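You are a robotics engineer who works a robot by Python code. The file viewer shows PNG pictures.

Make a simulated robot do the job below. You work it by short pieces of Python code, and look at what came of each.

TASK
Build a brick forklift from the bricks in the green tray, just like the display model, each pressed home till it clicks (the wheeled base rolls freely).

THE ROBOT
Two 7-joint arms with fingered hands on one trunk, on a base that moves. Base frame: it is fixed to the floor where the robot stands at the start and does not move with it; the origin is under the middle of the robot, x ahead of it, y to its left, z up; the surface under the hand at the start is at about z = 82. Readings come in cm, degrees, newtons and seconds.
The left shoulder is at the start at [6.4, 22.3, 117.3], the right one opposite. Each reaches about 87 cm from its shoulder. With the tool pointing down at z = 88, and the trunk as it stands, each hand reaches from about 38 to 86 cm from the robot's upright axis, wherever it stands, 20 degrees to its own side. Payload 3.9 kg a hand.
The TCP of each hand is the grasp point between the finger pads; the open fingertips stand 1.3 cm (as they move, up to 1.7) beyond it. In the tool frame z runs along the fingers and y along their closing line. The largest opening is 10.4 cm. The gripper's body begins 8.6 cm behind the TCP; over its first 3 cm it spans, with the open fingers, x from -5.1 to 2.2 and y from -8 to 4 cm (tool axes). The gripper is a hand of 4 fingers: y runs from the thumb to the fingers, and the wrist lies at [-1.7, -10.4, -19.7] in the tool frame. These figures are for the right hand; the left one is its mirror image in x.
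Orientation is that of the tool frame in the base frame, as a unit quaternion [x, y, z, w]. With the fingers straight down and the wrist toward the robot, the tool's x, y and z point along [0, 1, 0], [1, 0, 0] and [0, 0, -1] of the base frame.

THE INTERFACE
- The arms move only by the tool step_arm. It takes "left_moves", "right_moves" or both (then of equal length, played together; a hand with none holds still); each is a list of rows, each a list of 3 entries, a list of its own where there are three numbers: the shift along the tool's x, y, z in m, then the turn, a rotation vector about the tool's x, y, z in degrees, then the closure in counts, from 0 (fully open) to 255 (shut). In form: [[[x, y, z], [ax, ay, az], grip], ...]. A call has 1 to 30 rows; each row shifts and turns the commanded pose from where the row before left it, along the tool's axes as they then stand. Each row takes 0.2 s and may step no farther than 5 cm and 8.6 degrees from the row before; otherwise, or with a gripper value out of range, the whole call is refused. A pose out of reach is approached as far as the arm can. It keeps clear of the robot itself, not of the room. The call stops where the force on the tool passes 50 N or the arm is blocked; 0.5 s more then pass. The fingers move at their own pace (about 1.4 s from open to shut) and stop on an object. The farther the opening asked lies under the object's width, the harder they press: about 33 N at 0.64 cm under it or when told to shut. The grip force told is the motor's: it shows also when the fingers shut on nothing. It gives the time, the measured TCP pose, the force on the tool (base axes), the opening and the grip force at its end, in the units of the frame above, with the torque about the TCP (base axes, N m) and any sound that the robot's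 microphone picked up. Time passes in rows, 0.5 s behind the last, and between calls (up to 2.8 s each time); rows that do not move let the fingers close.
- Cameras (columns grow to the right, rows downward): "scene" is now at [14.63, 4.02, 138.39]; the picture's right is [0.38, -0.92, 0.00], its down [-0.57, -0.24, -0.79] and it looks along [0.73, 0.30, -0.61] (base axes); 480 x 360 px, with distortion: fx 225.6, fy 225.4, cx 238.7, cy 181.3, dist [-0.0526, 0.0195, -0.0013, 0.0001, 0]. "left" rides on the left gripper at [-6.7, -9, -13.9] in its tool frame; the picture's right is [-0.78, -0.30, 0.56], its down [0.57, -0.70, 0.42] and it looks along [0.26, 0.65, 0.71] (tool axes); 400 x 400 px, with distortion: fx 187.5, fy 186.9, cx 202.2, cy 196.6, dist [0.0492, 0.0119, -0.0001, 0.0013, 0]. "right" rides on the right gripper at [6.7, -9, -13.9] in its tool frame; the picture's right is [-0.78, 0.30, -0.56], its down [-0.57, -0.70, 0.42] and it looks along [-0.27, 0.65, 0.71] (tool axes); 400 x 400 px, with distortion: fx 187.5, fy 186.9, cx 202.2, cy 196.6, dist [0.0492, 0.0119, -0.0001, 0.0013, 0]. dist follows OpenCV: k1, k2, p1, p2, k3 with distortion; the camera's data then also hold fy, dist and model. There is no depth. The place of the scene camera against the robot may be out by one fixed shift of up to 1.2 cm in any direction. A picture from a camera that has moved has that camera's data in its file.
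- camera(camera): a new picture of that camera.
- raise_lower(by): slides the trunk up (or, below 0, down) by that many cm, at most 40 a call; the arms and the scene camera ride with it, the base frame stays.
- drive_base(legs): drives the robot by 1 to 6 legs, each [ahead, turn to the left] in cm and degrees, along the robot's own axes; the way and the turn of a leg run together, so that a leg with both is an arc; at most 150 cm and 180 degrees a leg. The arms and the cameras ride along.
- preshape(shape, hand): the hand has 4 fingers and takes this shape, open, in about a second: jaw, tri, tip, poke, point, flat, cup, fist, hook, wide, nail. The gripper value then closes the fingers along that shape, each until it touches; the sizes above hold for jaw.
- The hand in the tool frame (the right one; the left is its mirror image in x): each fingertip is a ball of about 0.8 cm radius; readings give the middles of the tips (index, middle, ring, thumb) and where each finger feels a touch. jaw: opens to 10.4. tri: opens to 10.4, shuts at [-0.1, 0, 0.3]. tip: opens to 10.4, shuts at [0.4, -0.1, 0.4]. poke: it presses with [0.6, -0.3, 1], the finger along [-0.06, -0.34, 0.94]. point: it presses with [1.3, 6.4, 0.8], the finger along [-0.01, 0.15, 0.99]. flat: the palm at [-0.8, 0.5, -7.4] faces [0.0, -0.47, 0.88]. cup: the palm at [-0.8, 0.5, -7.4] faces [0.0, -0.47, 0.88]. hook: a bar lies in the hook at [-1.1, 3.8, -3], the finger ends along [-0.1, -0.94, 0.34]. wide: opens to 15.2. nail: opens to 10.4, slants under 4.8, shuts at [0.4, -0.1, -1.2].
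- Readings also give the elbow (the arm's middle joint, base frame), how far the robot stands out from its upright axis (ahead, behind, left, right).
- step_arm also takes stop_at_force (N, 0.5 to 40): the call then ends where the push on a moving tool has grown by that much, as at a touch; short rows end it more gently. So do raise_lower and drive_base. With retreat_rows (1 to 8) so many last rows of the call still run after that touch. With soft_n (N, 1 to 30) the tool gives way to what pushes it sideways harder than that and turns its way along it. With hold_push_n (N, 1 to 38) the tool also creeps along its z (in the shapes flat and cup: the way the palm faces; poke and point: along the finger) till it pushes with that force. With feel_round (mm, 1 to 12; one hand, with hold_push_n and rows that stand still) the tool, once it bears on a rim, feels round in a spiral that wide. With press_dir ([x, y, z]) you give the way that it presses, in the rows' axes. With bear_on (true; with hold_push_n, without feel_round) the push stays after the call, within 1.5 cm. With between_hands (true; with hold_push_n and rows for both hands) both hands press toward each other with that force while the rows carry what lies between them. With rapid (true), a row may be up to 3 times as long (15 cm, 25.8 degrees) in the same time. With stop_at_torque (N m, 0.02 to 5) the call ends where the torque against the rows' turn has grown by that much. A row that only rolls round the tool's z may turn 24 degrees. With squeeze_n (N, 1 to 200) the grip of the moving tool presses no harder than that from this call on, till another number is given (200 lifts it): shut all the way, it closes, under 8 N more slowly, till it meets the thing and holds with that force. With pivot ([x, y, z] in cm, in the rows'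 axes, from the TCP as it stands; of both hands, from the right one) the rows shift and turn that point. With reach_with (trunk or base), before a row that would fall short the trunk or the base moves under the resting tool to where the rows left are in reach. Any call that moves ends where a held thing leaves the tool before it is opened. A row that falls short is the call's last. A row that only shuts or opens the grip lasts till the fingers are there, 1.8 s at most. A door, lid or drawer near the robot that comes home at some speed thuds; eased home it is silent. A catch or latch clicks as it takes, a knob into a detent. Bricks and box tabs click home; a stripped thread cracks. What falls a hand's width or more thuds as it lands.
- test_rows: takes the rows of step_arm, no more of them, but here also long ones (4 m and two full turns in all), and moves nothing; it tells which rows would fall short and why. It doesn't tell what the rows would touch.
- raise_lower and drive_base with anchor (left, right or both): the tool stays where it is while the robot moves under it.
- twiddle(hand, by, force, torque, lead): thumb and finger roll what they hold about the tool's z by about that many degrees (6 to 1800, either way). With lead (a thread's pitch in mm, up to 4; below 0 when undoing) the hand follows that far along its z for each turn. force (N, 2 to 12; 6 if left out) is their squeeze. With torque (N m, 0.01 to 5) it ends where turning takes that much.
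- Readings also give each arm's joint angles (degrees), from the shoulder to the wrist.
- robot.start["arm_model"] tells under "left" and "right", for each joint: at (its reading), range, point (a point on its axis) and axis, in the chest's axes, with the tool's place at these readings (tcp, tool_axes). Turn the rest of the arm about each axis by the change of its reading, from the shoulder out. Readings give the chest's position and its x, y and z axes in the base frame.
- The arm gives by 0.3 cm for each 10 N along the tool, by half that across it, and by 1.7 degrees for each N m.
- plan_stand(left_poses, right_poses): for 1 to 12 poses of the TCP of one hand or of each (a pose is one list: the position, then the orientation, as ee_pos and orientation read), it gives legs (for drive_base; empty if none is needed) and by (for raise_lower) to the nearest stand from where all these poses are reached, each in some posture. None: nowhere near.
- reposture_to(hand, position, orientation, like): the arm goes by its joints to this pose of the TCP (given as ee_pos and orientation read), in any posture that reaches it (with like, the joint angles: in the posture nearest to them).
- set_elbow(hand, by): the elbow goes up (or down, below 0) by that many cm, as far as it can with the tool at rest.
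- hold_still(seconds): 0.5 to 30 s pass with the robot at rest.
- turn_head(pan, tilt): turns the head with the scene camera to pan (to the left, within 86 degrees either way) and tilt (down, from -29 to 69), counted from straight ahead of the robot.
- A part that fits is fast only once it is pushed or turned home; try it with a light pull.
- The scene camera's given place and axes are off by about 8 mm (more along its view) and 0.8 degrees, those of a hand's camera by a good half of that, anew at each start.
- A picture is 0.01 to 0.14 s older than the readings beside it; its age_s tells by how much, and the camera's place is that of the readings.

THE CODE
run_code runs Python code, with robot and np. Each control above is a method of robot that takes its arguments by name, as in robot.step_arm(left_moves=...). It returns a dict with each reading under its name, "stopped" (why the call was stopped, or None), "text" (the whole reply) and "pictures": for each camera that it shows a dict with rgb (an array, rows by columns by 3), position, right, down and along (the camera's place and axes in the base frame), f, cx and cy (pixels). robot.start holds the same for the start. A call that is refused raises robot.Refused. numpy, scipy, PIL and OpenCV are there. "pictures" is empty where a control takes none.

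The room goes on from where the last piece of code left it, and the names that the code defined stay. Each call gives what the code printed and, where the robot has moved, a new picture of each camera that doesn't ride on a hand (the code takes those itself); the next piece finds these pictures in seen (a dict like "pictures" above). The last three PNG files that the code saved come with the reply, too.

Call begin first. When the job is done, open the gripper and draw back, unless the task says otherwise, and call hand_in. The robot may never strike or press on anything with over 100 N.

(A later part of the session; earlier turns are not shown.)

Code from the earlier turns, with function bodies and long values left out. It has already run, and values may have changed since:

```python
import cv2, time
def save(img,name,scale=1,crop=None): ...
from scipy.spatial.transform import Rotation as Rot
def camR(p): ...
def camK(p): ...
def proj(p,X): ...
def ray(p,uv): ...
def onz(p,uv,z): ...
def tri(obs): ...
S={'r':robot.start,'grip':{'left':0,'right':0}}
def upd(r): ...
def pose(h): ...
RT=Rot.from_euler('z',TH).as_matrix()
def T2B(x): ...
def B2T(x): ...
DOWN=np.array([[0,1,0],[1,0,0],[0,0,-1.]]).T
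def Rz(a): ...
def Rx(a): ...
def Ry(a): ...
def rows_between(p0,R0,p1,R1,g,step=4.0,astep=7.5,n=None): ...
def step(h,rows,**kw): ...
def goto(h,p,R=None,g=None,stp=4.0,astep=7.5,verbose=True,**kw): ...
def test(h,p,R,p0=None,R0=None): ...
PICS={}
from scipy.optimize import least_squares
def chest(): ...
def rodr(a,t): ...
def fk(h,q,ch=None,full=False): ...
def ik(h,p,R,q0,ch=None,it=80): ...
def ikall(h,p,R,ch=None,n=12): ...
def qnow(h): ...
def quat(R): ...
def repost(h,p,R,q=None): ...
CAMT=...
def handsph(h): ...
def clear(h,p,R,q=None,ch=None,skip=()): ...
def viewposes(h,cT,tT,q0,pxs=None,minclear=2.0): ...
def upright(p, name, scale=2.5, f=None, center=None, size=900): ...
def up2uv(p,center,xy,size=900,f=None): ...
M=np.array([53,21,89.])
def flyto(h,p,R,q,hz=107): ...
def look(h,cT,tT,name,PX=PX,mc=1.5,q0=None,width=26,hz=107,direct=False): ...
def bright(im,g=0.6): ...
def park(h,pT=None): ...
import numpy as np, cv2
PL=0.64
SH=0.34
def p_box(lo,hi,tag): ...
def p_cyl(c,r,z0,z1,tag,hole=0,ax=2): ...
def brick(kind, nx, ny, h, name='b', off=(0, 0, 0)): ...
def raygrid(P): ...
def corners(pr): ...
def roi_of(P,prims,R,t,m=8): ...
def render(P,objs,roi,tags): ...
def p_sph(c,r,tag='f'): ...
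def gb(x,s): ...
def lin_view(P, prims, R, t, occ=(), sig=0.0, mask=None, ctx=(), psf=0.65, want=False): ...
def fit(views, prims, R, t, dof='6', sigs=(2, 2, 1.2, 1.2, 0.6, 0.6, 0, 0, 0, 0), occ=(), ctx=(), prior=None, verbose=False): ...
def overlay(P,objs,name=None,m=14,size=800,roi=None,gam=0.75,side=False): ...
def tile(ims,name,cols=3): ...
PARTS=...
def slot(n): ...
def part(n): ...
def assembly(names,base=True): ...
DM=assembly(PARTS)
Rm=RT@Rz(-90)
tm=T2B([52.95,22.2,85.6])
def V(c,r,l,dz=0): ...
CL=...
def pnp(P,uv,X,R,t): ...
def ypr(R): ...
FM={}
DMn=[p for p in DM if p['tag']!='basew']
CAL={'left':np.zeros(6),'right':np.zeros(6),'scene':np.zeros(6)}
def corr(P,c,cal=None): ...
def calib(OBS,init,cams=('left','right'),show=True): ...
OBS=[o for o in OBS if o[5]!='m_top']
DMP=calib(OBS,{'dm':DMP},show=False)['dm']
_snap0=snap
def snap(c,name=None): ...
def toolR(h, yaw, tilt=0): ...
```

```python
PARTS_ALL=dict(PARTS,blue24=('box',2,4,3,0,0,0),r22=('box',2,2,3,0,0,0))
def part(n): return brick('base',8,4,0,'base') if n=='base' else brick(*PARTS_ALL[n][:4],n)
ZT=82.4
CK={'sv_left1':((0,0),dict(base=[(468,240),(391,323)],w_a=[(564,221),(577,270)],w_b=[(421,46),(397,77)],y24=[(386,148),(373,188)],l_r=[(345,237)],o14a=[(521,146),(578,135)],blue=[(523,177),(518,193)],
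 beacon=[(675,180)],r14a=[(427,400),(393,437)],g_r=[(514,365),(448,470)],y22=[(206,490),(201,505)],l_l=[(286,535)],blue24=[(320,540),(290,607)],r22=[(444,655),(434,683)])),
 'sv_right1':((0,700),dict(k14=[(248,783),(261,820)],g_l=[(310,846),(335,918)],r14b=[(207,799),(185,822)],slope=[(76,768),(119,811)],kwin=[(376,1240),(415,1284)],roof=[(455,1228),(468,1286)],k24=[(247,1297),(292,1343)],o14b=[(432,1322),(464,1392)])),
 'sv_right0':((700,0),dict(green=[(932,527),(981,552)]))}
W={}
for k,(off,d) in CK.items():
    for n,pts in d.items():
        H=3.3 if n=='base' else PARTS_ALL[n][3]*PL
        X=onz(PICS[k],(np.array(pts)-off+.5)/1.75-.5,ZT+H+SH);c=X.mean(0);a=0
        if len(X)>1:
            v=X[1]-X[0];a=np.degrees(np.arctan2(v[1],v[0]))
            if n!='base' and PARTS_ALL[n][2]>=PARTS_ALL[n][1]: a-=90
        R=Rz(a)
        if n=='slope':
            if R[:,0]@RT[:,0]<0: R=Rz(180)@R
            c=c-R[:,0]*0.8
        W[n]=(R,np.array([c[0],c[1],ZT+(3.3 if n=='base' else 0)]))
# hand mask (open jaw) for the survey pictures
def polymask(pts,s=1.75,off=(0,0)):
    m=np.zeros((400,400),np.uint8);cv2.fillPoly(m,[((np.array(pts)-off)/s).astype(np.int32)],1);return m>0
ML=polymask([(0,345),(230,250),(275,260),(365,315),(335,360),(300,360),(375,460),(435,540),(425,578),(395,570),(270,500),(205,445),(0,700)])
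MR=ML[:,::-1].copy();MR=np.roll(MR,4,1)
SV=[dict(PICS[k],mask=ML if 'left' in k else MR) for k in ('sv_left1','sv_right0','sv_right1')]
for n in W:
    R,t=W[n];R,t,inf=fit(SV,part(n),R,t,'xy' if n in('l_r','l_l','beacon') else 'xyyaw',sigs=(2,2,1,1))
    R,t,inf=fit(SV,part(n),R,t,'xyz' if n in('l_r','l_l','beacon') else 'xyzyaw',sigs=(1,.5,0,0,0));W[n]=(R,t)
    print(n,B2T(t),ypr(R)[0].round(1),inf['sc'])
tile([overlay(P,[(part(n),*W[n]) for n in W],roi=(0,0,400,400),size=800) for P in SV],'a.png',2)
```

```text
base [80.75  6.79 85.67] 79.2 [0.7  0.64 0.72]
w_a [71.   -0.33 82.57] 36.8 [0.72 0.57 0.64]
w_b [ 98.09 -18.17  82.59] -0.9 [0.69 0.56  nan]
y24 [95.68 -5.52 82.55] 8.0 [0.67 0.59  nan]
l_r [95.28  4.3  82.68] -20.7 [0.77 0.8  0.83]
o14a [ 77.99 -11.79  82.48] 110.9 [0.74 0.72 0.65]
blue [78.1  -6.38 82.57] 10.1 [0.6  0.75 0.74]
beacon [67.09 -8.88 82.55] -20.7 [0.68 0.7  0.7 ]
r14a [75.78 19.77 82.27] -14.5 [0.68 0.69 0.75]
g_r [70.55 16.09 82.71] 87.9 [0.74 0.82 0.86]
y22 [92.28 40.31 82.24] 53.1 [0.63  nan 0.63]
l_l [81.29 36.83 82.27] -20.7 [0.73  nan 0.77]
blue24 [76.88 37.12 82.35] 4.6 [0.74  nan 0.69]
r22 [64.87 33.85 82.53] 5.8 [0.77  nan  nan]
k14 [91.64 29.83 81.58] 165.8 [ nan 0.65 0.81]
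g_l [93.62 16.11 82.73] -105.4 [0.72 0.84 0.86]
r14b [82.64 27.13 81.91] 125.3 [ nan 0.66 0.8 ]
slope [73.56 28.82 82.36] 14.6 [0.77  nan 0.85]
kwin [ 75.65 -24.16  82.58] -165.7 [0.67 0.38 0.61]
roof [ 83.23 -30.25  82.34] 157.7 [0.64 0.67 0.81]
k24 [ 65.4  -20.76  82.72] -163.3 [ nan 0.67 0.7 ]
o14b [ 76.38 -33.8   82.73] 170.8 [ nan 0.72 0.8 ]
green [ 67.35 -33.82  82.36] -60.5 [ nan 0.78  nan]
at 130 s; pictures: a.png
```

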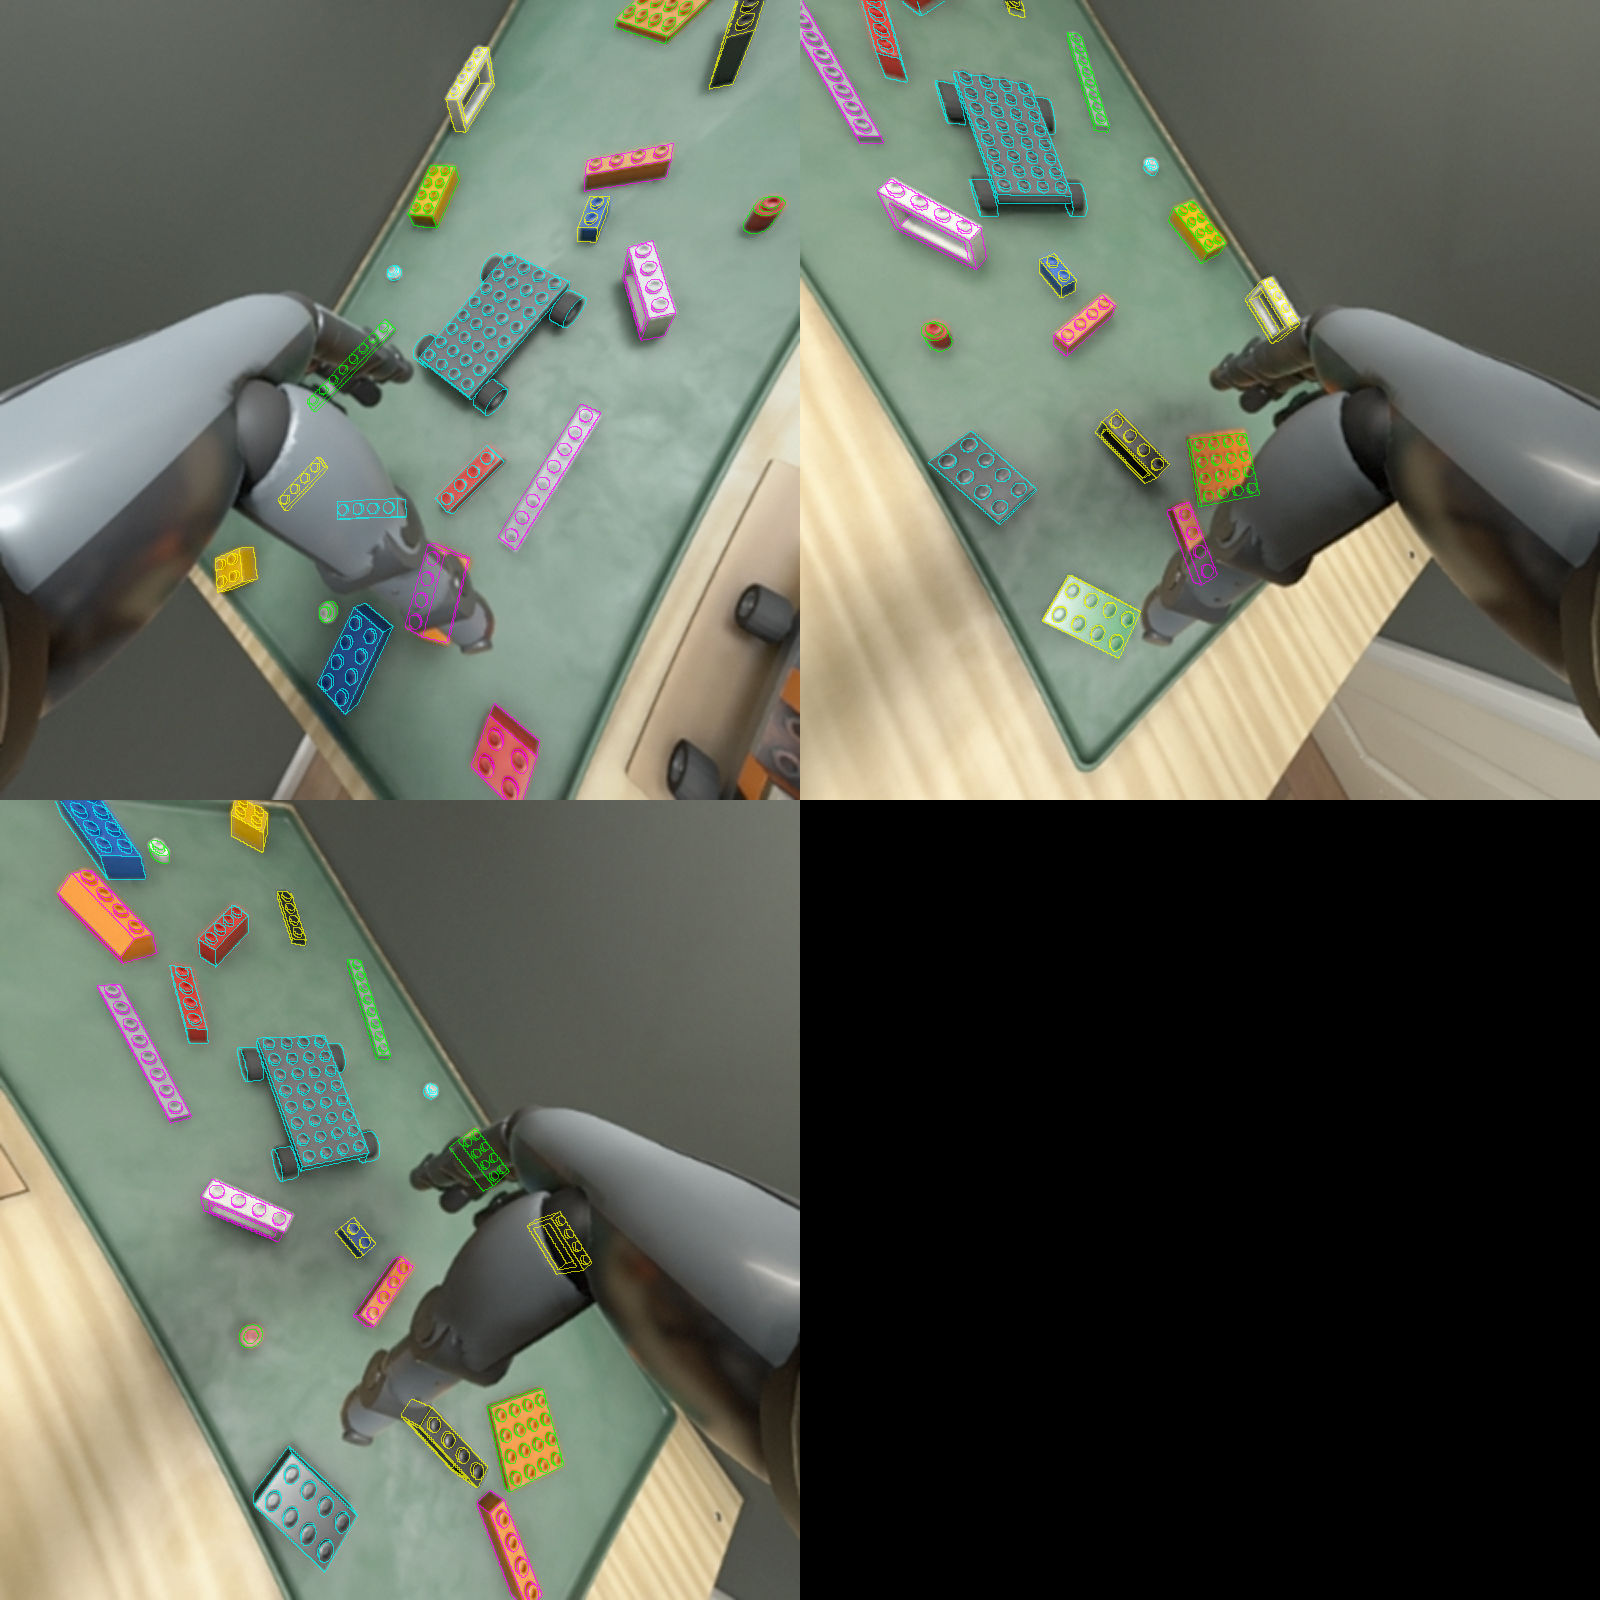

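```python
ZT=82.5
for n in W:
    R,t=W[n];t=t.copy();t[2]=85.68 if n=='base' else ZT
    R,t,inf=fit(SV,part(n),R,t,'xy' if n in('l_r','l_l','beacon') else 'xyyaw',sigs=(2,1,1,.5,0,0));W[n]=(R,t)
W0=dict(W)
print({n:B2T(W[n][1])[:2].round(1).tolist() for n in W})
def shape(h,s):
    r=upd(robot.preshape(shape=s,hand=h));S['grip'][h]=0;return r
def grip(h,g,n=1,**kw): return step(h,[[[0,0,0],[0,0,0],int(g)]]*n,**kw)
goto('right',T2B([58,-6,100]),toolR('right',0))
goto('left',T2B([60,14,101]),RT@Rz(-45)@DOWN@Rx(25))
FT={}
for s in ('tri','tip','nail'):
    shape('right',s)
    for g in (0,60,100,130,160,180,200,215,230,255):
        r=grip('right',g);FT[s,g]=(r['right_gripper_width'],np.array(r['right_fingertips']))
        print(s,g,r['right_gripper_width'],r['right_fingertips'])
        if g in(100,180,215): snap('left','f_%s%d'%(s,g));snap('right','fr_%s%d'%(s,g))
    grip('right',0)
c=pose('right')[0]+[0,0,2]
tile([bright(upright(PICS['f_%s%d'%(s,g)],None,center=c,size=500,f=500*2.0),0.7) for s in ('tri','tip','nail') for g in (100,180,215)],'a.png')
tile([bright(cv2.resize(PICS['fr_%s%d'%(s,g)]['rgb'][130:330,110:310],(500,500),interpolation=cv2.INTER_CUBIC),0.7) for s in ('tri','tip','nail') for g in (100,180,215)],'b.png')
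```

```text
{'base': [80.8, 6.8], 'w_a': [71.0, -0.3], 'w_b': [98.2, -18.3], 'y24': [95.7, -5.5], 'l_r': [95.4, 4.3], 'o14a': [78.0, -11.8], 'blue': [78.1, -6.4], 'beacon': [67.1, -8.9], 'r14a': [75.7, 19.7], 'g_r': [70.6, 16.2], 'y22': [92.1, 40.1], 'l_l': [81.2, 36.6], 'blue24': [76.8, 37.0], 'r22': [64.9, 33.9], 'k14': [91.0, 29.0], 'g_l': [93.8, 16.3], 'r14b': [82.4, 26.5], 'slope': [73.5, 28.7], 'kwin': [75.7, -24.3], 'roof': [83.2, -30.1], 'k24': [65.4, -20.8], 'o14b': [76.5, -34.0], 'green': [67.4, -33.8]}
right at T [ 58.01  -5.92 100.23] err 0.24 0.3 F [0.1, 0.0, -0.5] w 10.37
left at T [ 60.21  13.7  101.06] err 0.37 0.3 F [-0.3, -0.7, -0.3] w 10.38
tri 0 10.38 [[1.21, 5.94, 0.32], [-1.06, 5.98, 0.36], [-2.98, -0.75, -5.32], [-0.05, -5.98, 0.11]]
tri 60 8.13 [[1.11, 4.7, 0.5], [-1.07, 4.65, 0.46], [-2.94, -0.71, -5.39], [0.0, -4.73, 0.36]]
tri 100 6.21 [[0.99, 3.99, 0.4], [-1.09, 3.89, 0.34], [-2.94, -0.71, -5.39], [0.01, -3.92, 0.25]]
tri 130 4.99 [[1.02, 3.3, 0.42], [-1.14, 3.35, 0.37], [-2.94, -0.71, -5.39], [-0.03, -3.51, 0.25]]
tri 160 3.75 [[0.94, 2.75, 0.41], [-1.12, 2.68, 0.41], [-2.94, -0.71, -5.39], [0.0, -2.6, 0.28]]
tri 180 2.74 [[0.95, 2.18, 0.31], [-1.11, 2.21, 0.4], [-2.93, -0.7, -5.53], [0.01, -1.97, 0.32]]
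tri 200 2.07 [[0.78, 1.82, 0.34], [-1.1, 1.79, 0.32], [-2.93, -0.7, -5.53], [-0.07, -1.44, 0.22]]
tri 215 1.49 [[0.74, 1.56, 0.39], [-1.16, 1.59, 0.52], [-2.99, -0.72, -5.44], [0.03, -1.61, 0.33]]
tri 230 0.84 [[0.74, 1.2, 0.46], [-1.06, 1.13, 0.42], [-2.99, -0.72, -5.44], [0.03, -1.01, 0.23]]
tri 255 0.0 [[0.7, 0.54, 0.43], [-1.05, 0.14, 0.16], [-2.96, -0.69, -5.57], [-0.15, -0.24, 0.07]]
tip 0 10.22 [[1.22, 5.62, 0.41], [-1.1, -0.27, -4.43], [-2.97, -0.67, -5.37], [-0.05, -6.09, 0.06]]
tip 60 8.26 [[1.08, 4.62, 0.51], [-1.03, -0.31, -4.66], [-2.97, -0.72, -5.29], [-0.01, -4.79, 0.34]]
tip 100 6.75 [[1.04, 3.77, 0.5], [-1.03, -0.31, -4.66], [-3.01, -0.66, -5.45], [0.0, -4.05, 0.3]]
tip 130 4.53 [[0.88, 2.93, 0.43], [-1.03, -0.31, -4.66], [-3.01, -0.66, -5.45], [0.15, -3.23, 0.29]]
tip 160 3.78 [[0.96, 2.58, 0.5], [-1.16, -0.42, -4.49], [-3.01, -0.66, -5.45], [-0.03, -2.82, 0.27]]
tip 180 2.98 [[0.97, 2.09, 0.35], [-1.11, -0.39, -4.56], [-3.01, -0.66, -5.45], [0.0, -2.39, 0.28]]
tip 200 1.85 [[0.77, 1.64, 0.38], [-1.09, -0.27, -4.61], [-3.01, -0.66, -5.45], [0.01, -1.93, 0.2]]
tip 215 1.61 [[0.85, 1.07, 0.37], [-1.06, -0.33, -4.61], [-2.98, -0.64, -5.43], [0.02, -1.21, 0.16]]
tip 230 0.95 [[0.64, 0.43, 0.2], [-1.12, -0.37, -4.85], [-3.09, -0.65, -5.67], [-0.01, -0.68, -0.03]]
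tip 255 0.02 [[0.72, 0.41, 0.41], [-1.11, -0.35, -4.6], [-3.05, -0.67, -5.38], [0.02, -0.61, 0.3]]
nail 0 10.39 [[1.2, 5.79, 0.28], [-1.11, -0.35, -4.6], [-3.05, -0.67, -5.38], [0.05, -5.96, 0.12]]
nail 60 7.61 [[1.03, 4.59, 0.4], [-1.11, -0.37, -4.58], [-3.05, -0.67, -5.38], [-0.08, -4.8, 0.29]]
nail 100 6.57 [[0.9, 2.15, -0.22], [-1.09, -0.29, -4.9], [-2.88, -0.68, -5.71], [0.1, -2.45, -0.23]]
nail 130 4.53 [[1.0, 2.69, -0.97], [-1.08, -0.44, -4.73], [-2.95, -0.66, -5.53], [0.08, -2.93, -0.96]]
nail 160 3.86 [[0.99, 2.51, -1.17], [-1.1, -0.31, -4.61], [-2.97, -0.77, -5.45], [0.15, -2.79, -1.27]]
nail 180 3.05 [[0.93, 2.26, -1.24], [-1.1, -0.31, -4.61], [-2.97, -0.77, -5.45], [0.02, -2.38, -1.28]]
nail 200 2.11 [[0.86, 1.66, -1.08], [-1.1, -0.31, -4.61], [-2.97, -0.77, -5.45], [-0.11, -1.91, -1.27]]
nail 215 1.55 [[0.88, 1.55, -1.13], [-1.0, -0.41, -4.6], [-2.97, -0.77, -5.45], [0.03, -1.77, -1.39]]
nail 230 0.7 [[0.78, 0.84, -1.42], [-1.1, -0.29, -4.71], [-2.98, -0.71, -5.51], [0.15, -0.91, -1.49]]
nail 255 0.0 [[0.74, 0.4, -1.08], [-1.13, -0.36, -4.58], [-2.97, -0.6, -5.41], [0.1, -0.7, -1.33]]
at 172 s; pictures: scene, a.png, b.png
```

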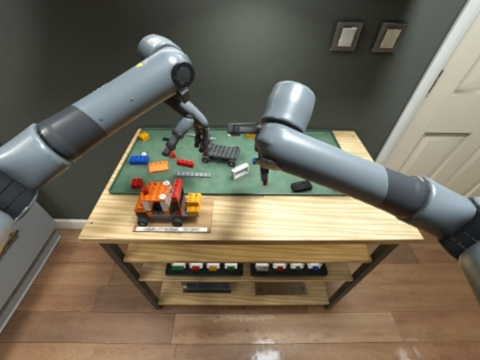

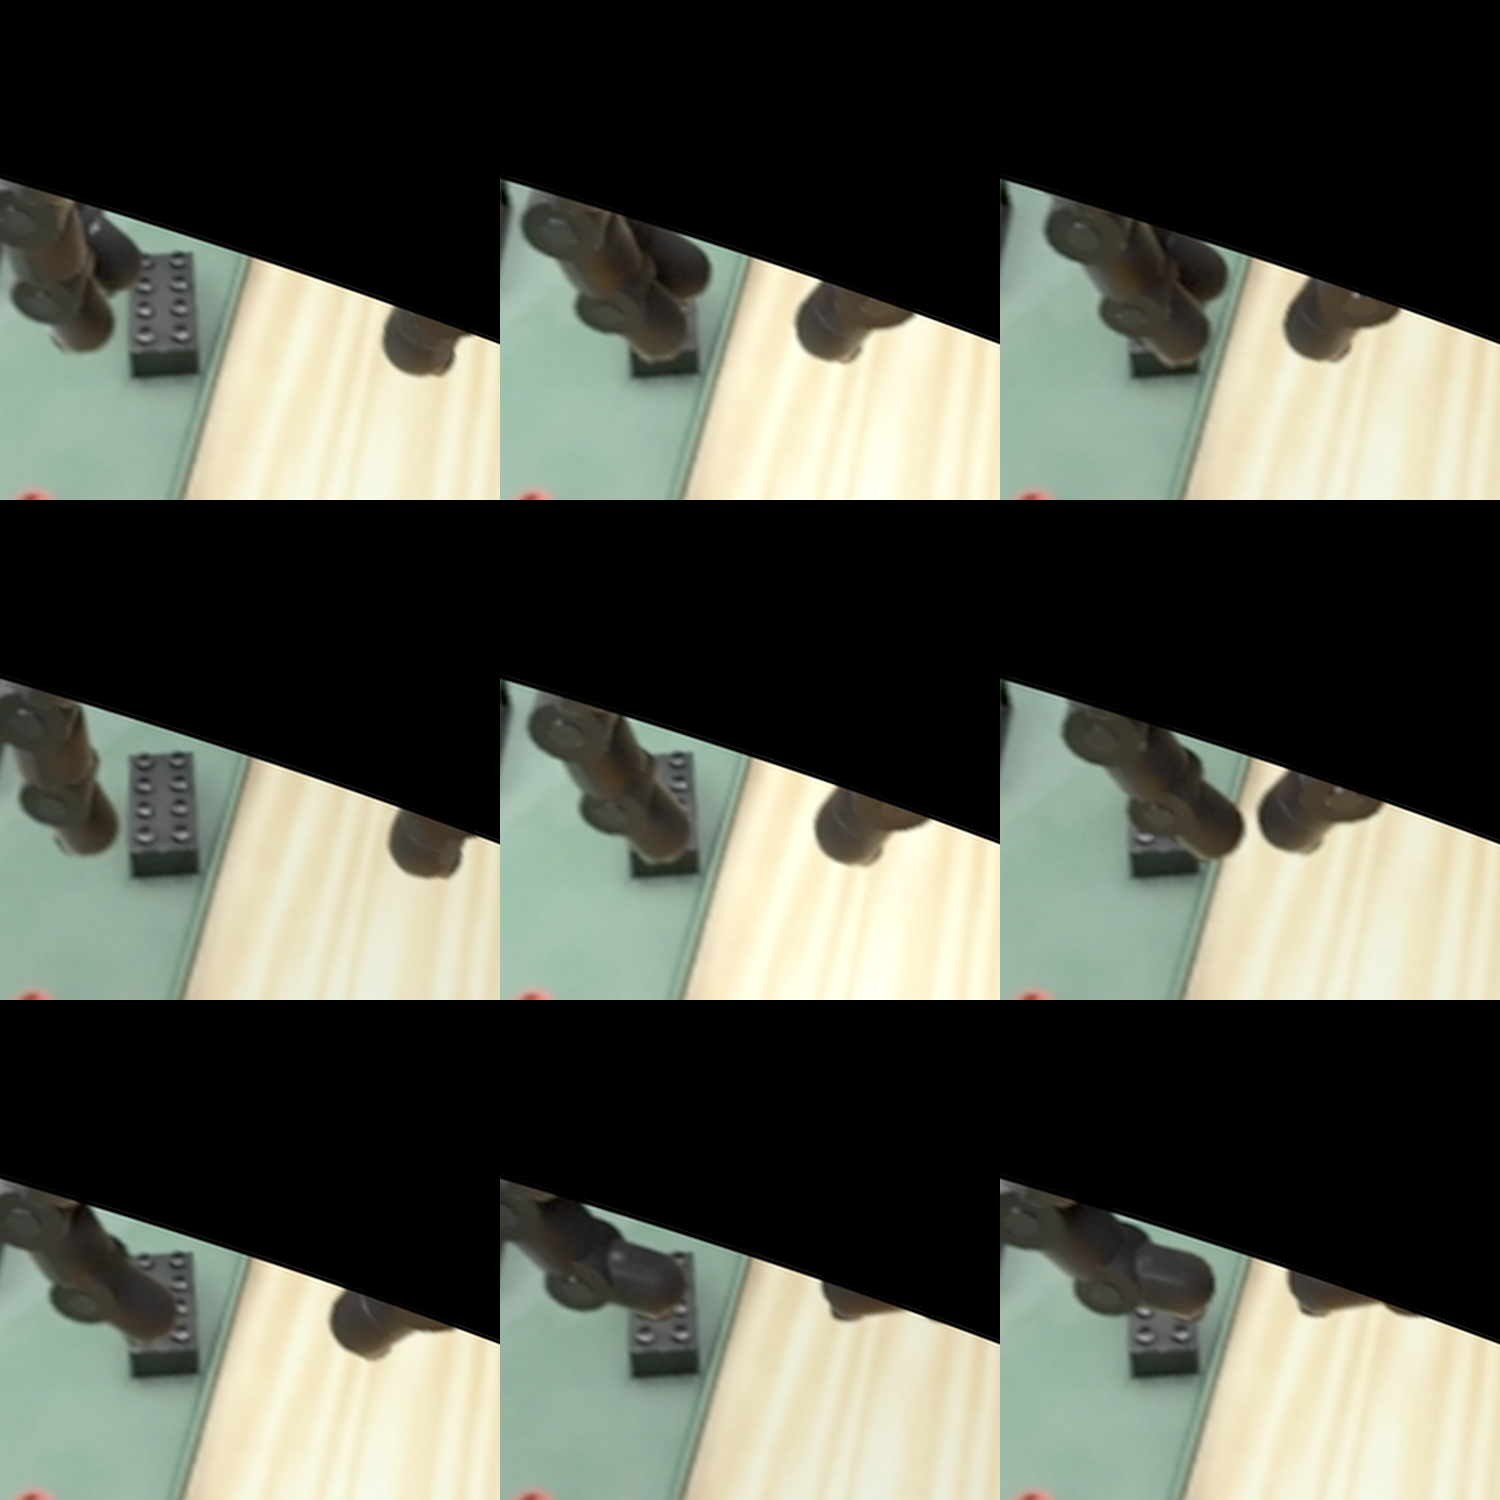

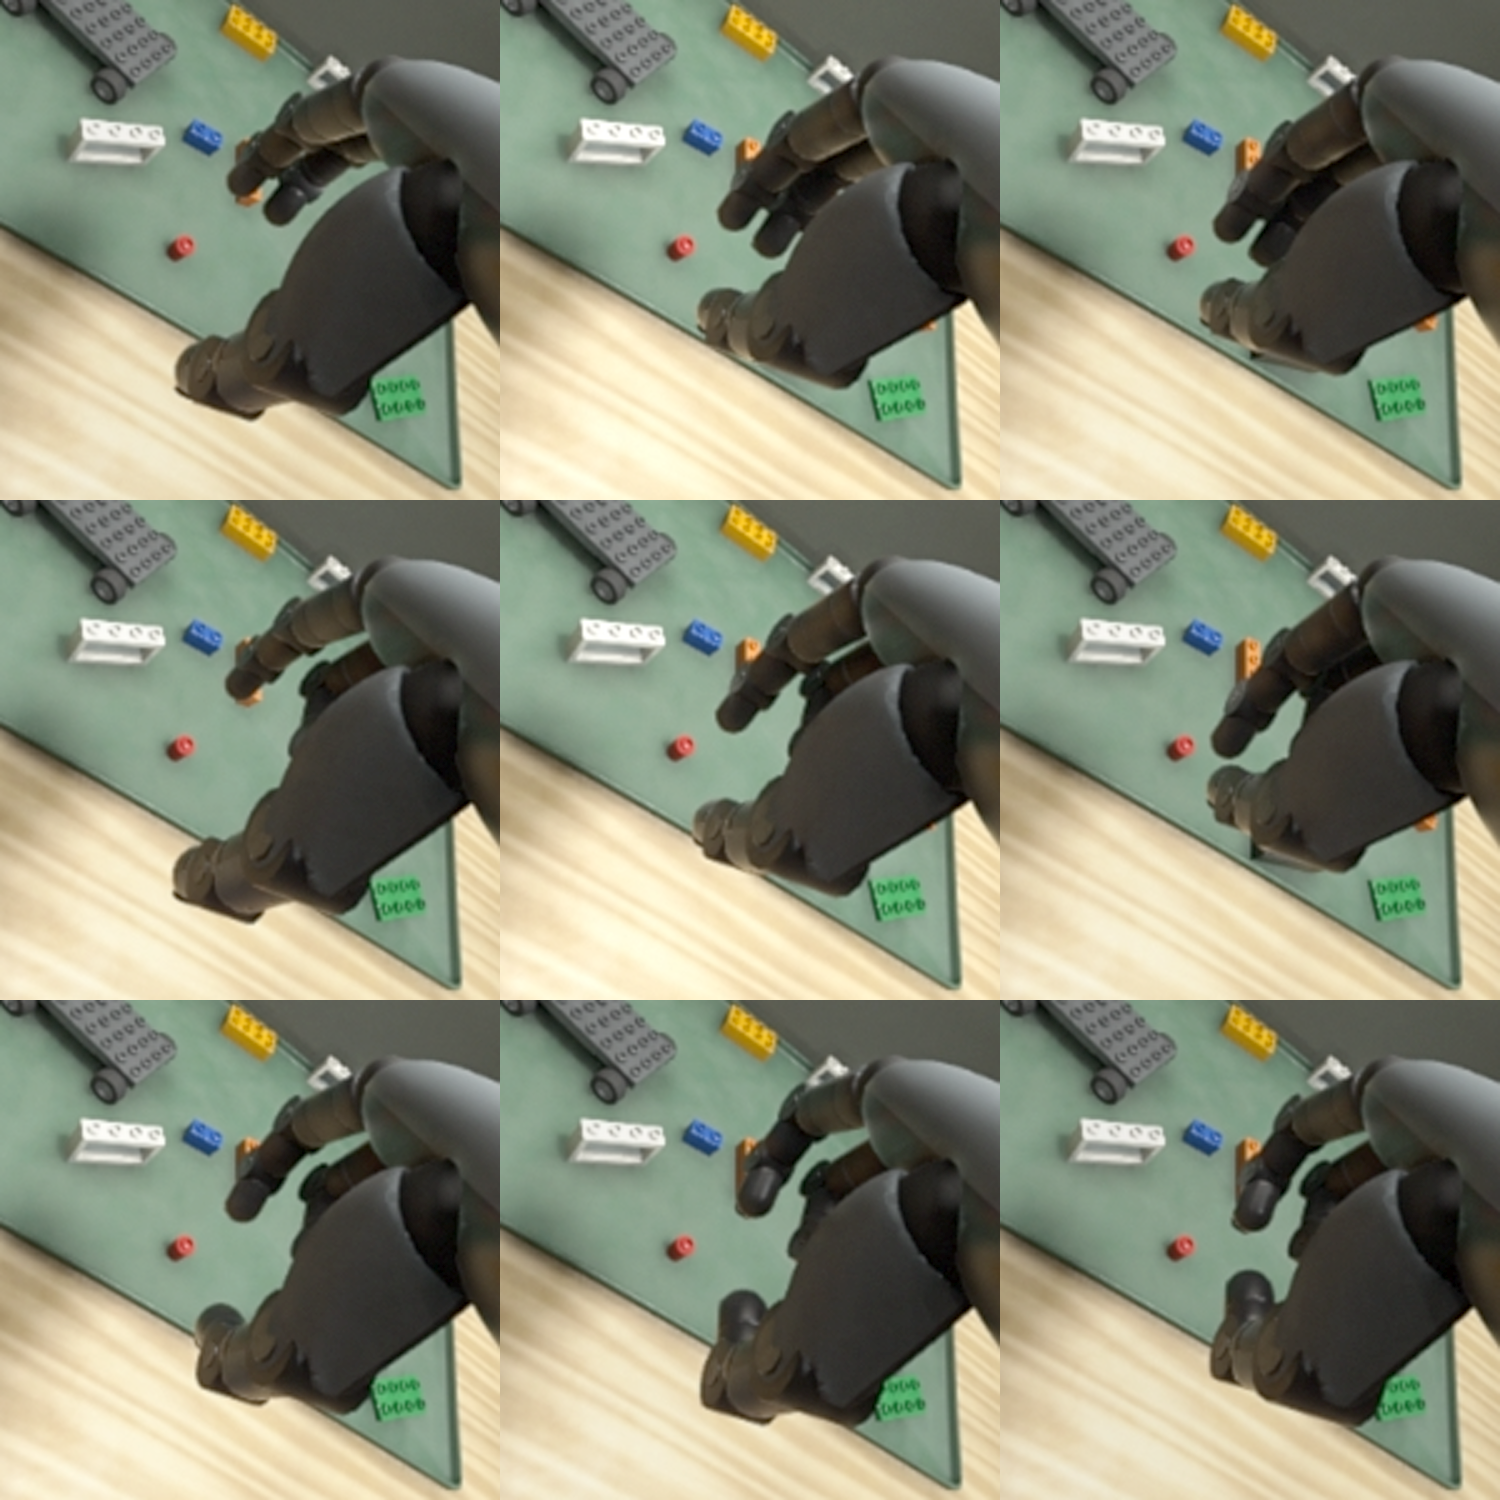

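```python
grip('right',0);shape('right','tri')
goto('right',T2B([58,-6,102]),toolR('right',0))
o=viewposes('left',np.array([60,16,104.]),np.array([58,-6,104.]),qnow('left'),[(0.5,0),(0.4,-0.4),(0.0,-0.5),(0.45,0.4)],1.5)
print([(B2T(a[1]).round().tolist(),a[3].round().tolist(),a[5],round(a[6],1)) for a in o[:6]])
```

```text
right at T [ 58.1   -5.82 102.03] err 0.21 0.1 F [0.0, -1.3, 0.2] w 10.4
[([66.0, 1.0, 96.0], [53.0, 21.0, -14.0, 57.0, 102.0, -76.0, -47.0], (0.4, -0.4), np.float64(1.9)), ([69.0, 1.0, 99.0], [52.0, 21.0, -12.0, 62.0, 102.0, -72.0, -61.0], (0.4, -0.4), np.float64(2.8)), ([63.0, 2.0, 94.0], [60.0, 22.0, -25.0, 52.0, 105.0, -87.0, -58.0], (0.0, -0.5), np.float64(2.2)), ([66.0, 1.0, 96.0], [57.0, 25.0, -24.0, 62.0, 101.0, -79.0, -69.0], (0.0, -0.5), np.float64(4.2)), ([70.0, 1.0, 103.0], [49.0, 22.0, -9.0, 70.0, 103.0, -68.0, -76.0], (0.4, -0.4), np.float64(3.3)), ([68.0, 1.0, 99.0], [53.0, 28.0, -23.0, 73.0, 99.0, -70.0, -79.0], (0.0, -0.5), np.float64(5.2))]
at 174 s; pictures: scene
```

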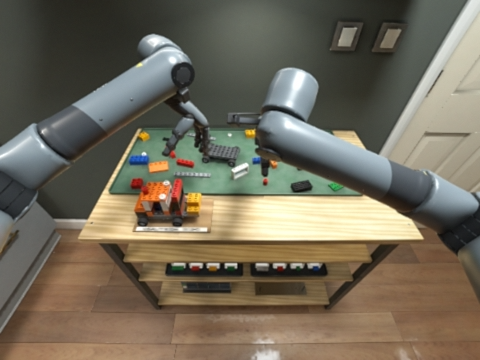

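```python
def hh(pl,Rl,pr,Rr):
    A=handsph('left');B=handsph('right');XA=A[:,:3]@Rl.T+pl;XB=B[:,:3]@Rr.T+pr
    return (np.linalg.norm(XA[:,None]-XB[None],axis=2)-A[:,3][:,None]-B[:,3][None]).min()
print([round(hh(a[1],a[2],*pose('right')),1) for a in o[:6]])
a=o[3]
goto('left',a[1]+T2B([0,8,2]),a[2]);goto('left',a[1],a[2],stop_at_force=5)
c=pose('right')[0]+[0,0,2];ims=[]
for s,gs in (('tri',(90,170,210)),('tip',(90,170,210)),('nail',(150,180,210))):
    shape('right',s)
    for g in gs:
        grip('right',g);r=grip('right',g,5);FT[s,g]=(r['right_gripper_width'],np.array(r['right_fingertips']))
        print(s,g,r['right_gripper_width'],r['right_fingertips'])
        P=snap('left','f_%s%d'%(s,g));snap('right','fr_%s%d'%(s,g))
        d=np.linalg.norm(c-P['position']);im=bright(upright(P,None,center=c,size=500,f=500*d/12.5),0.6)
        ims.append(im)
    grip('right',0)
tile(ims,'a.png')
```

```text
[np.float64(1.9), np.float64(2.3), np.float64(0.4), np.float64(-0.3), np.float64(1.5), np.float64(-0.4)]
left at T [66.01  9.39 98.15] err 0.22 0.3 F [-0.5, 0.1, 0.5] w 10.38
left at T [66.17  1.29 96.05] err 0.04 0.2 F [-0.2, 0.4, 0.1] w 10.38
tri 90 6.86 [[1.12, 4.07, 0.38], [-1.13, 4.05, 0.32], [-3.05, -0.71, -5.32], [0.04, -4.35, 0.24]]
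tri 170 3.25 [[0.97, 2.48, 0.4], [-1.12, 2.48, 0.37], [-3.03, -0.7, -5.42], [-0.06, -2.61, 0.33]]
tri 210 1.74 [[0.76, 1.68, 0.39], [-1.12, 1.74, 0.43], [-3.03, -0.7, -5.42], [-0.03, -1.89, 0.31]]
tip 90 7.11 [[0.95, 3.99, 0.5], [-1.07, -0.37, -4.56], [-3.03, -0.7, -5.42], [0.05, -4.23, 0.3]]
tip 170 3.53 [[0.96, 2.36, 0.33], [-1.11, -0.3, -4.41], [-3.03, -0.7, -5.42], [-0.03, -2.6, 0.29]]
tip 210 1.76 [[0.72, 1.65, 0.43], [-1.14, -0.37, -4.63], [-2.97, -0.64, -5.45], [0.13, -1.77, 0.27]]
nail 150 4.29 [[0.94, 2.75, -1.19], [-1.14, -0.37, -4.63], [-2.97, -0.64, -5.45], [0.04, -2.95, -1.29]]
nail 180 3.03 [[0.92, 2.24, -1.23], [-1.14, -0.37, -4.63], [-2.97, -0.64, -5.45], [0.0, -2.47, -1.3]]
nail 210 1.72 [[0.83, 1.61, -1.2], [-1.13, -0.42, -4.68], [-2.97, -0.64, -5.45], [0.02, -1.86, -1.32]]
at 214 s; pictures: scene, a.png
```

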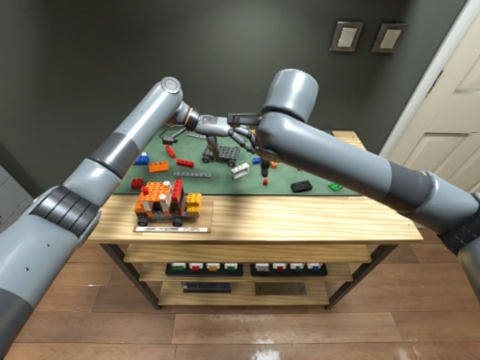

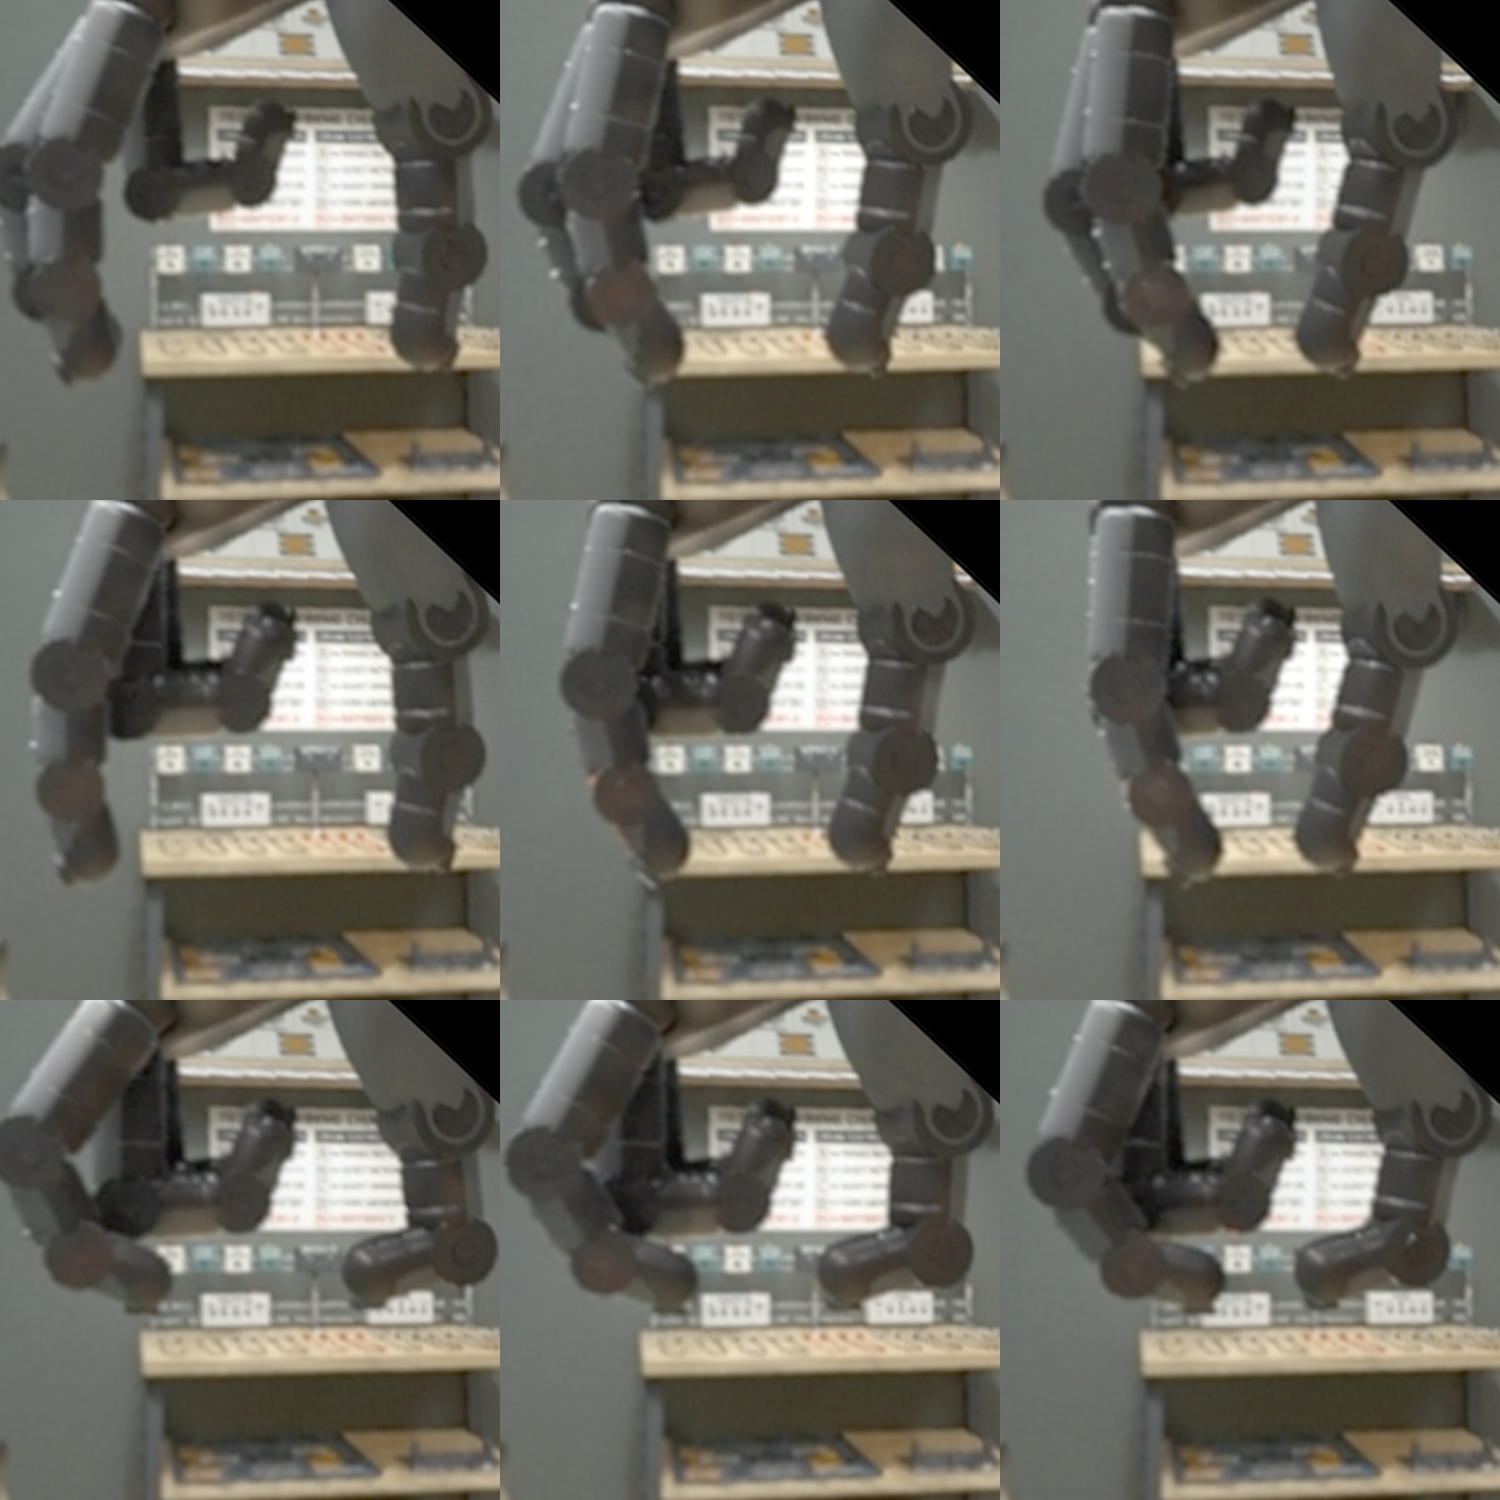

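```python
p,R=pose('left');goto('left',p+T2B([0,12,6]));goto('left',T2B([55,30,106]),toolR('left',-45))
def fingers(h,st=None,grow=0.0):
    st=st or S['r'];ft=np.array(st[h+'_fingertips'],float).copy();s=1 if h=='right' else -1;ft[:,0]*=s;nail=st[h+'_shape']=='nail' and ft[0,2]<-0.5
    sp=[]
    def chain(pts,rs):
        for a,b,ra,rb in zip(pts[:-1],pts[1:],rs[:-1],rs[1:]):
            a=np.array(a,float);b=np.array(b,float);n=max(2,int(np.linalg.norm(b-a)/0.7)+1)
            for u in np.linspace(0,1,n): sp.append(np.r_[a+(b-a)*u,ra+(rb-ra)*u])
    for i,x0 in enumerate((1.2,-1.1,-3.4)):
        t=ft[i];k=np.clip((t[1]-1.7)/2.4,-0.5,1.8)
        if t[2]<-3: chain([t,[t[0],0.3,t[2]+1.5],[t[0],3,t[2]+1.3],[x0,2.8,-8.5]],[.8,.85,.95,1.1]);continue
        if nail: dip=t+[0,1.7,-0.5];pip=t+[0,3.2,-2.8]
        else: dip=t+[0,0.8-0.3*k,-1.3];pip=t+[0,1.7-1.05*k,-4.1-0.3*k]
        dip[0]+=(x0-t[0])*.15;pip[0]+=(x0-t[0])*.5
        chain([t,dip,pip,[x0,3,-8.4]],[.85,.92,1.05,1.2])
    t=ft[3];k=np.clip((-t[1]-1.8)/2.5,-0.5,1.8)
    if nail: ip=t+[0,-2.3,-0.7];mc=np.array([0,-4.4+0.3*(t[1]+1.8),-5.2])
    else: ip=t+[0,-1.2+0.4*k,-2.05];mc=t+[0,-2.2+1.4*k,-5.5]
    chain([t,ip,mc,[0,-3.0,-8.6]],[.85,1.0,1.3,1.9])
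    chain([[0.3,2.0,-9.3],[-0.2,-2.5,-11.5],[-1.2,-6,-15]],[1.9,2.5,3.2]);chain([[-3,2,-9.3],[-2.5,-2.5,-11.5]],[1.9,2.5])
    sp=np.array(sp);sp[:,0]*=s;sp[:,3]+=grow;return sp
def stpose(st,h): return np.array(st[h+'_ee_pos'],float),Rot.from_quat(st[h+'_orientation']).as_matrix()
def campose_tool(P,h):
    # tool pose that goes with the (uncorrected) camera reading
    pos,Rc=P['raw'];R=Rc.T@CAMT[h][1];u,s,vt=np.linalg.svd(R);R=u@vt
    return pos-R@CAMT[h][0],R
def occ_of(P,hands=('left','right'),grow=0.0):
    o=[]
    for h in hands:
        p,R=campose_tool(P,h) if P['cam']==h else stpose(P['state'],h)
        sp=fingers(h,P['state'],grow)
        if P['cam']!=h: sp=np.r_[sp,handsph(h)[-3:]]
        o.append(([p_sph(s[:3],s[3]) for s in sp],R,p))
    return o
tile([overlay(PICS[k],occ_of(PICS[k],('right',)),roi=(100,100,340,340) if k[1]=='r' else (60,0,300,240),size=500) for k in ('fr_tri90','fr_tri210','fr_tip170','fr_nail210','f_tri90','f_nail210')],'a.png')
P=corr(PICS['m3_top'],'right')
for z in (10,20,30): print(z,B2T(onz(P,up2uv(PICS['m3_top'],T2B(M+[0,-2,-1]),(600,712)),z)))
```

```text
left at T [ 66.26  13.27 102.15] err 0.15 0.2 F [-1.0, 0.2, 0.3] w 10.38
left at T [ 54.92  29.97 105.86] err 0.16 0.5 F [-0.3, -0.4, 1.1] w 10.38
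10 [[22.04 -3.6  10.  ]]
20 [[25.01 -1.2  20.  ]]
30 [[27.99  1.21 30.  ]]
at 218 s; pictures: scene, a.png
```

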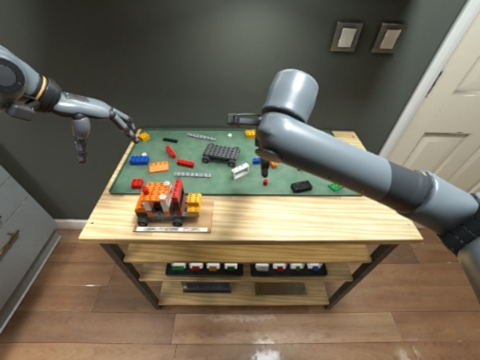

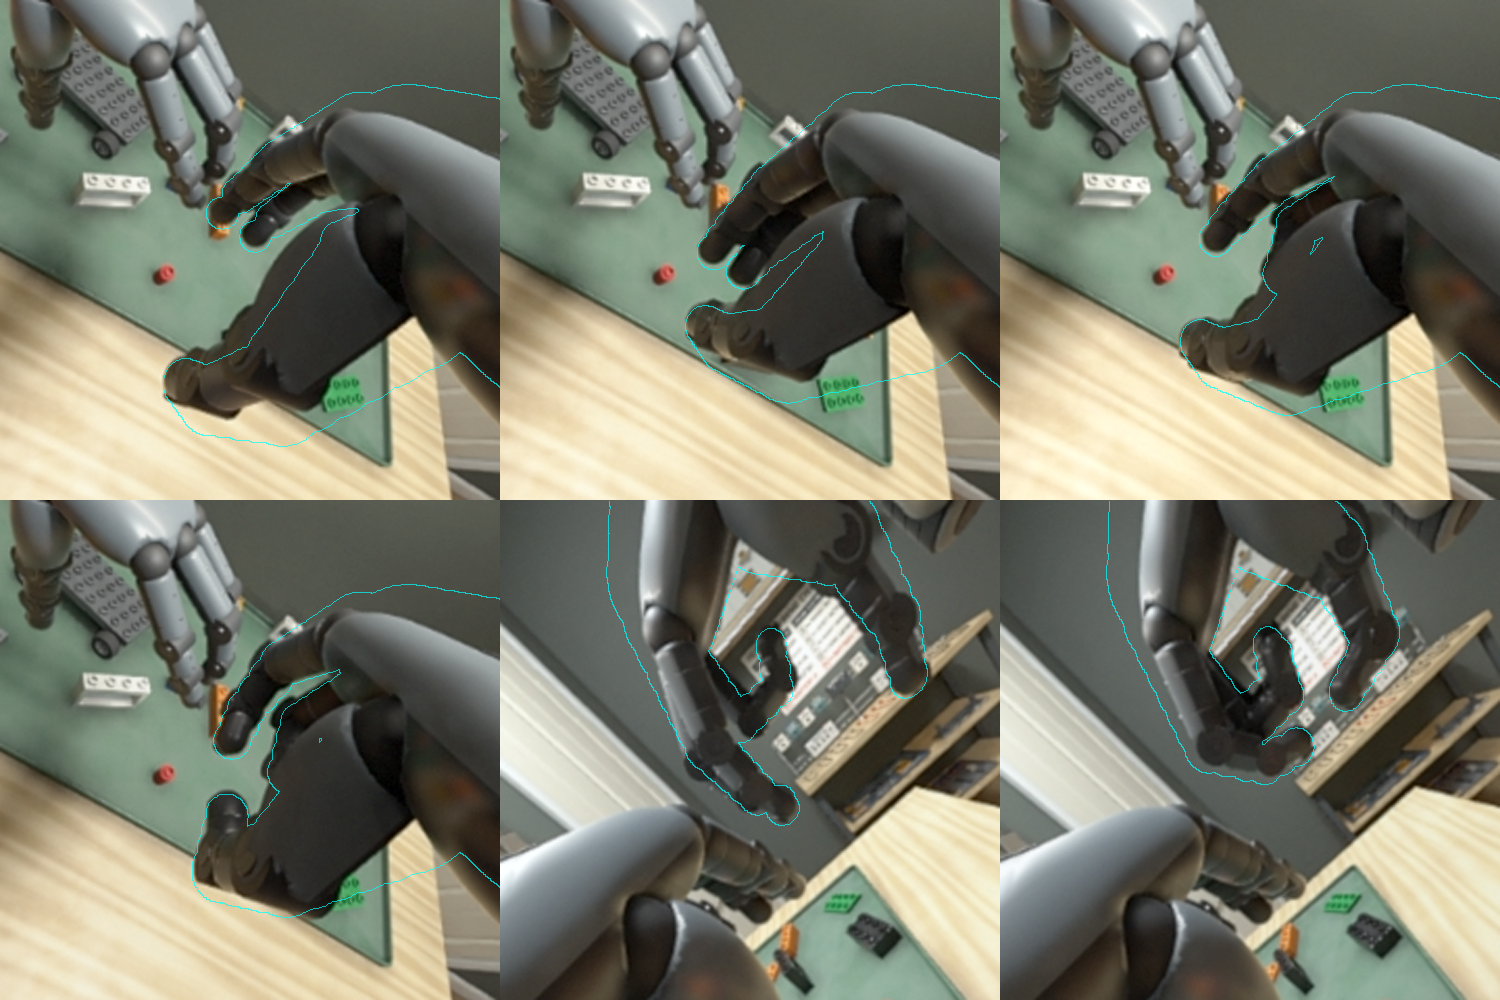

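```python
_f0=fingers
def fingers(h,st=None,grow=0.0):
    sp=_f0(h,st,grow);st=st or S['r'];s=1 if h=='right' else -1;ty=st[h+'_fingertips'][3][1]
    y=-2.7+0.25*(ty+1.8)
    return np.r_[sp,[[s*0.5,y,-7.6,1.7],[s*0.4,y-0.3+0.2*(ty+1.8),-6.2,1.45],[s*0.3,y-0.5+0.45*(ty+1.8),-4.6,1.05]]]
shape('right','tri')
goto('right',T2B([52,-20,106]),toolR('right',45))
r=upd(robot.drive_base(legs=[[13,0]]));print(r['stopped'],r['robot x, y, heading'],B2T(r['chest position']))
r=upd(robot.turn_head(pan=0,tilt=48))
for h,pt,yaws in (('right',[78,-11.8,84.4],(111,79,20,-11,-30)),('right',[81,3,88],(79,-11)),('left',[81,10,88],(-101,-11))):
    for y in yaws:
        q,e,m=ik(h,T2B(pt),toolR(h,y),qnow(h));print(h,pt,y,q.round(),round(e,2),round(m),B2T(fk(h,q,None,True)[2][3]),clear(h,T2B(pt),toolR(h,y),q,skip=('tray','table')))
```

```text
right at T [ 52.01 -19.95 105.89] err 0.12 0.4 F [-0.1, 0.0, -0.1] w 10.41
None [12.43, 4.77, 20.7] [ 13.39   0.07 117.2 ]
right [78, -11.8, 84.4] 111 [ 65.  26. -44.  45.  96. -89. -88.] 0.0 26 [ 49.   -27.43 109.12] 13.688987717998927
right [78, -11.8, 84.4] 79 [ 51.  38. -42.  74.  87. -69. -49.] 0.0 46 [ 44.65 -34.78 105.41] 18.919450885673896
right [78, -11.8, 84.4] 20 [ 42.  44. -51.  97.  39. -59.  37.] 0.0 47 [ 40.89 -38.26 103.27] 16.664773773644697
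right [78, -11.8, 84.4] -11 [ 44.  39. -55.  95.  23. -76.  72.] 0.0 39 [ 42.15 -35.55 102.27] 14.791374547241816
right [78, -11.8, 84.4] -30 [ 47.  34. -57.  91.  20. -88.  89.] 0.0 27 [ 43.65 -32.93 102.27] 15.382115118601074
right [81, 3, 88] 79 [ 66.  19. -47.  56.  82. -67. -42.] 0.0 42 [ 49.27 -23.66 108.43] 15.919450885673896
right [81, 3, 88] -11 [ 63.  19. -64.  75.  28. -80.  78.] 0.0 35 [ 48.32 -23.75 106.16] 11.765491548140204
left [81, 10, 88] -101 [ 69.  23. -40.  38.  92. -87. -80.] 0.0 28 [ 49.92  25.17 111.06] 8.377782749136884
left [81, 10, 88] -11 [ 50.  40. -53.  91.  37. -65.  47.] 0.0 50 [ 43.88  35.65 104.97] 3.5898229527907954
at 223 s; pictures: scene
```

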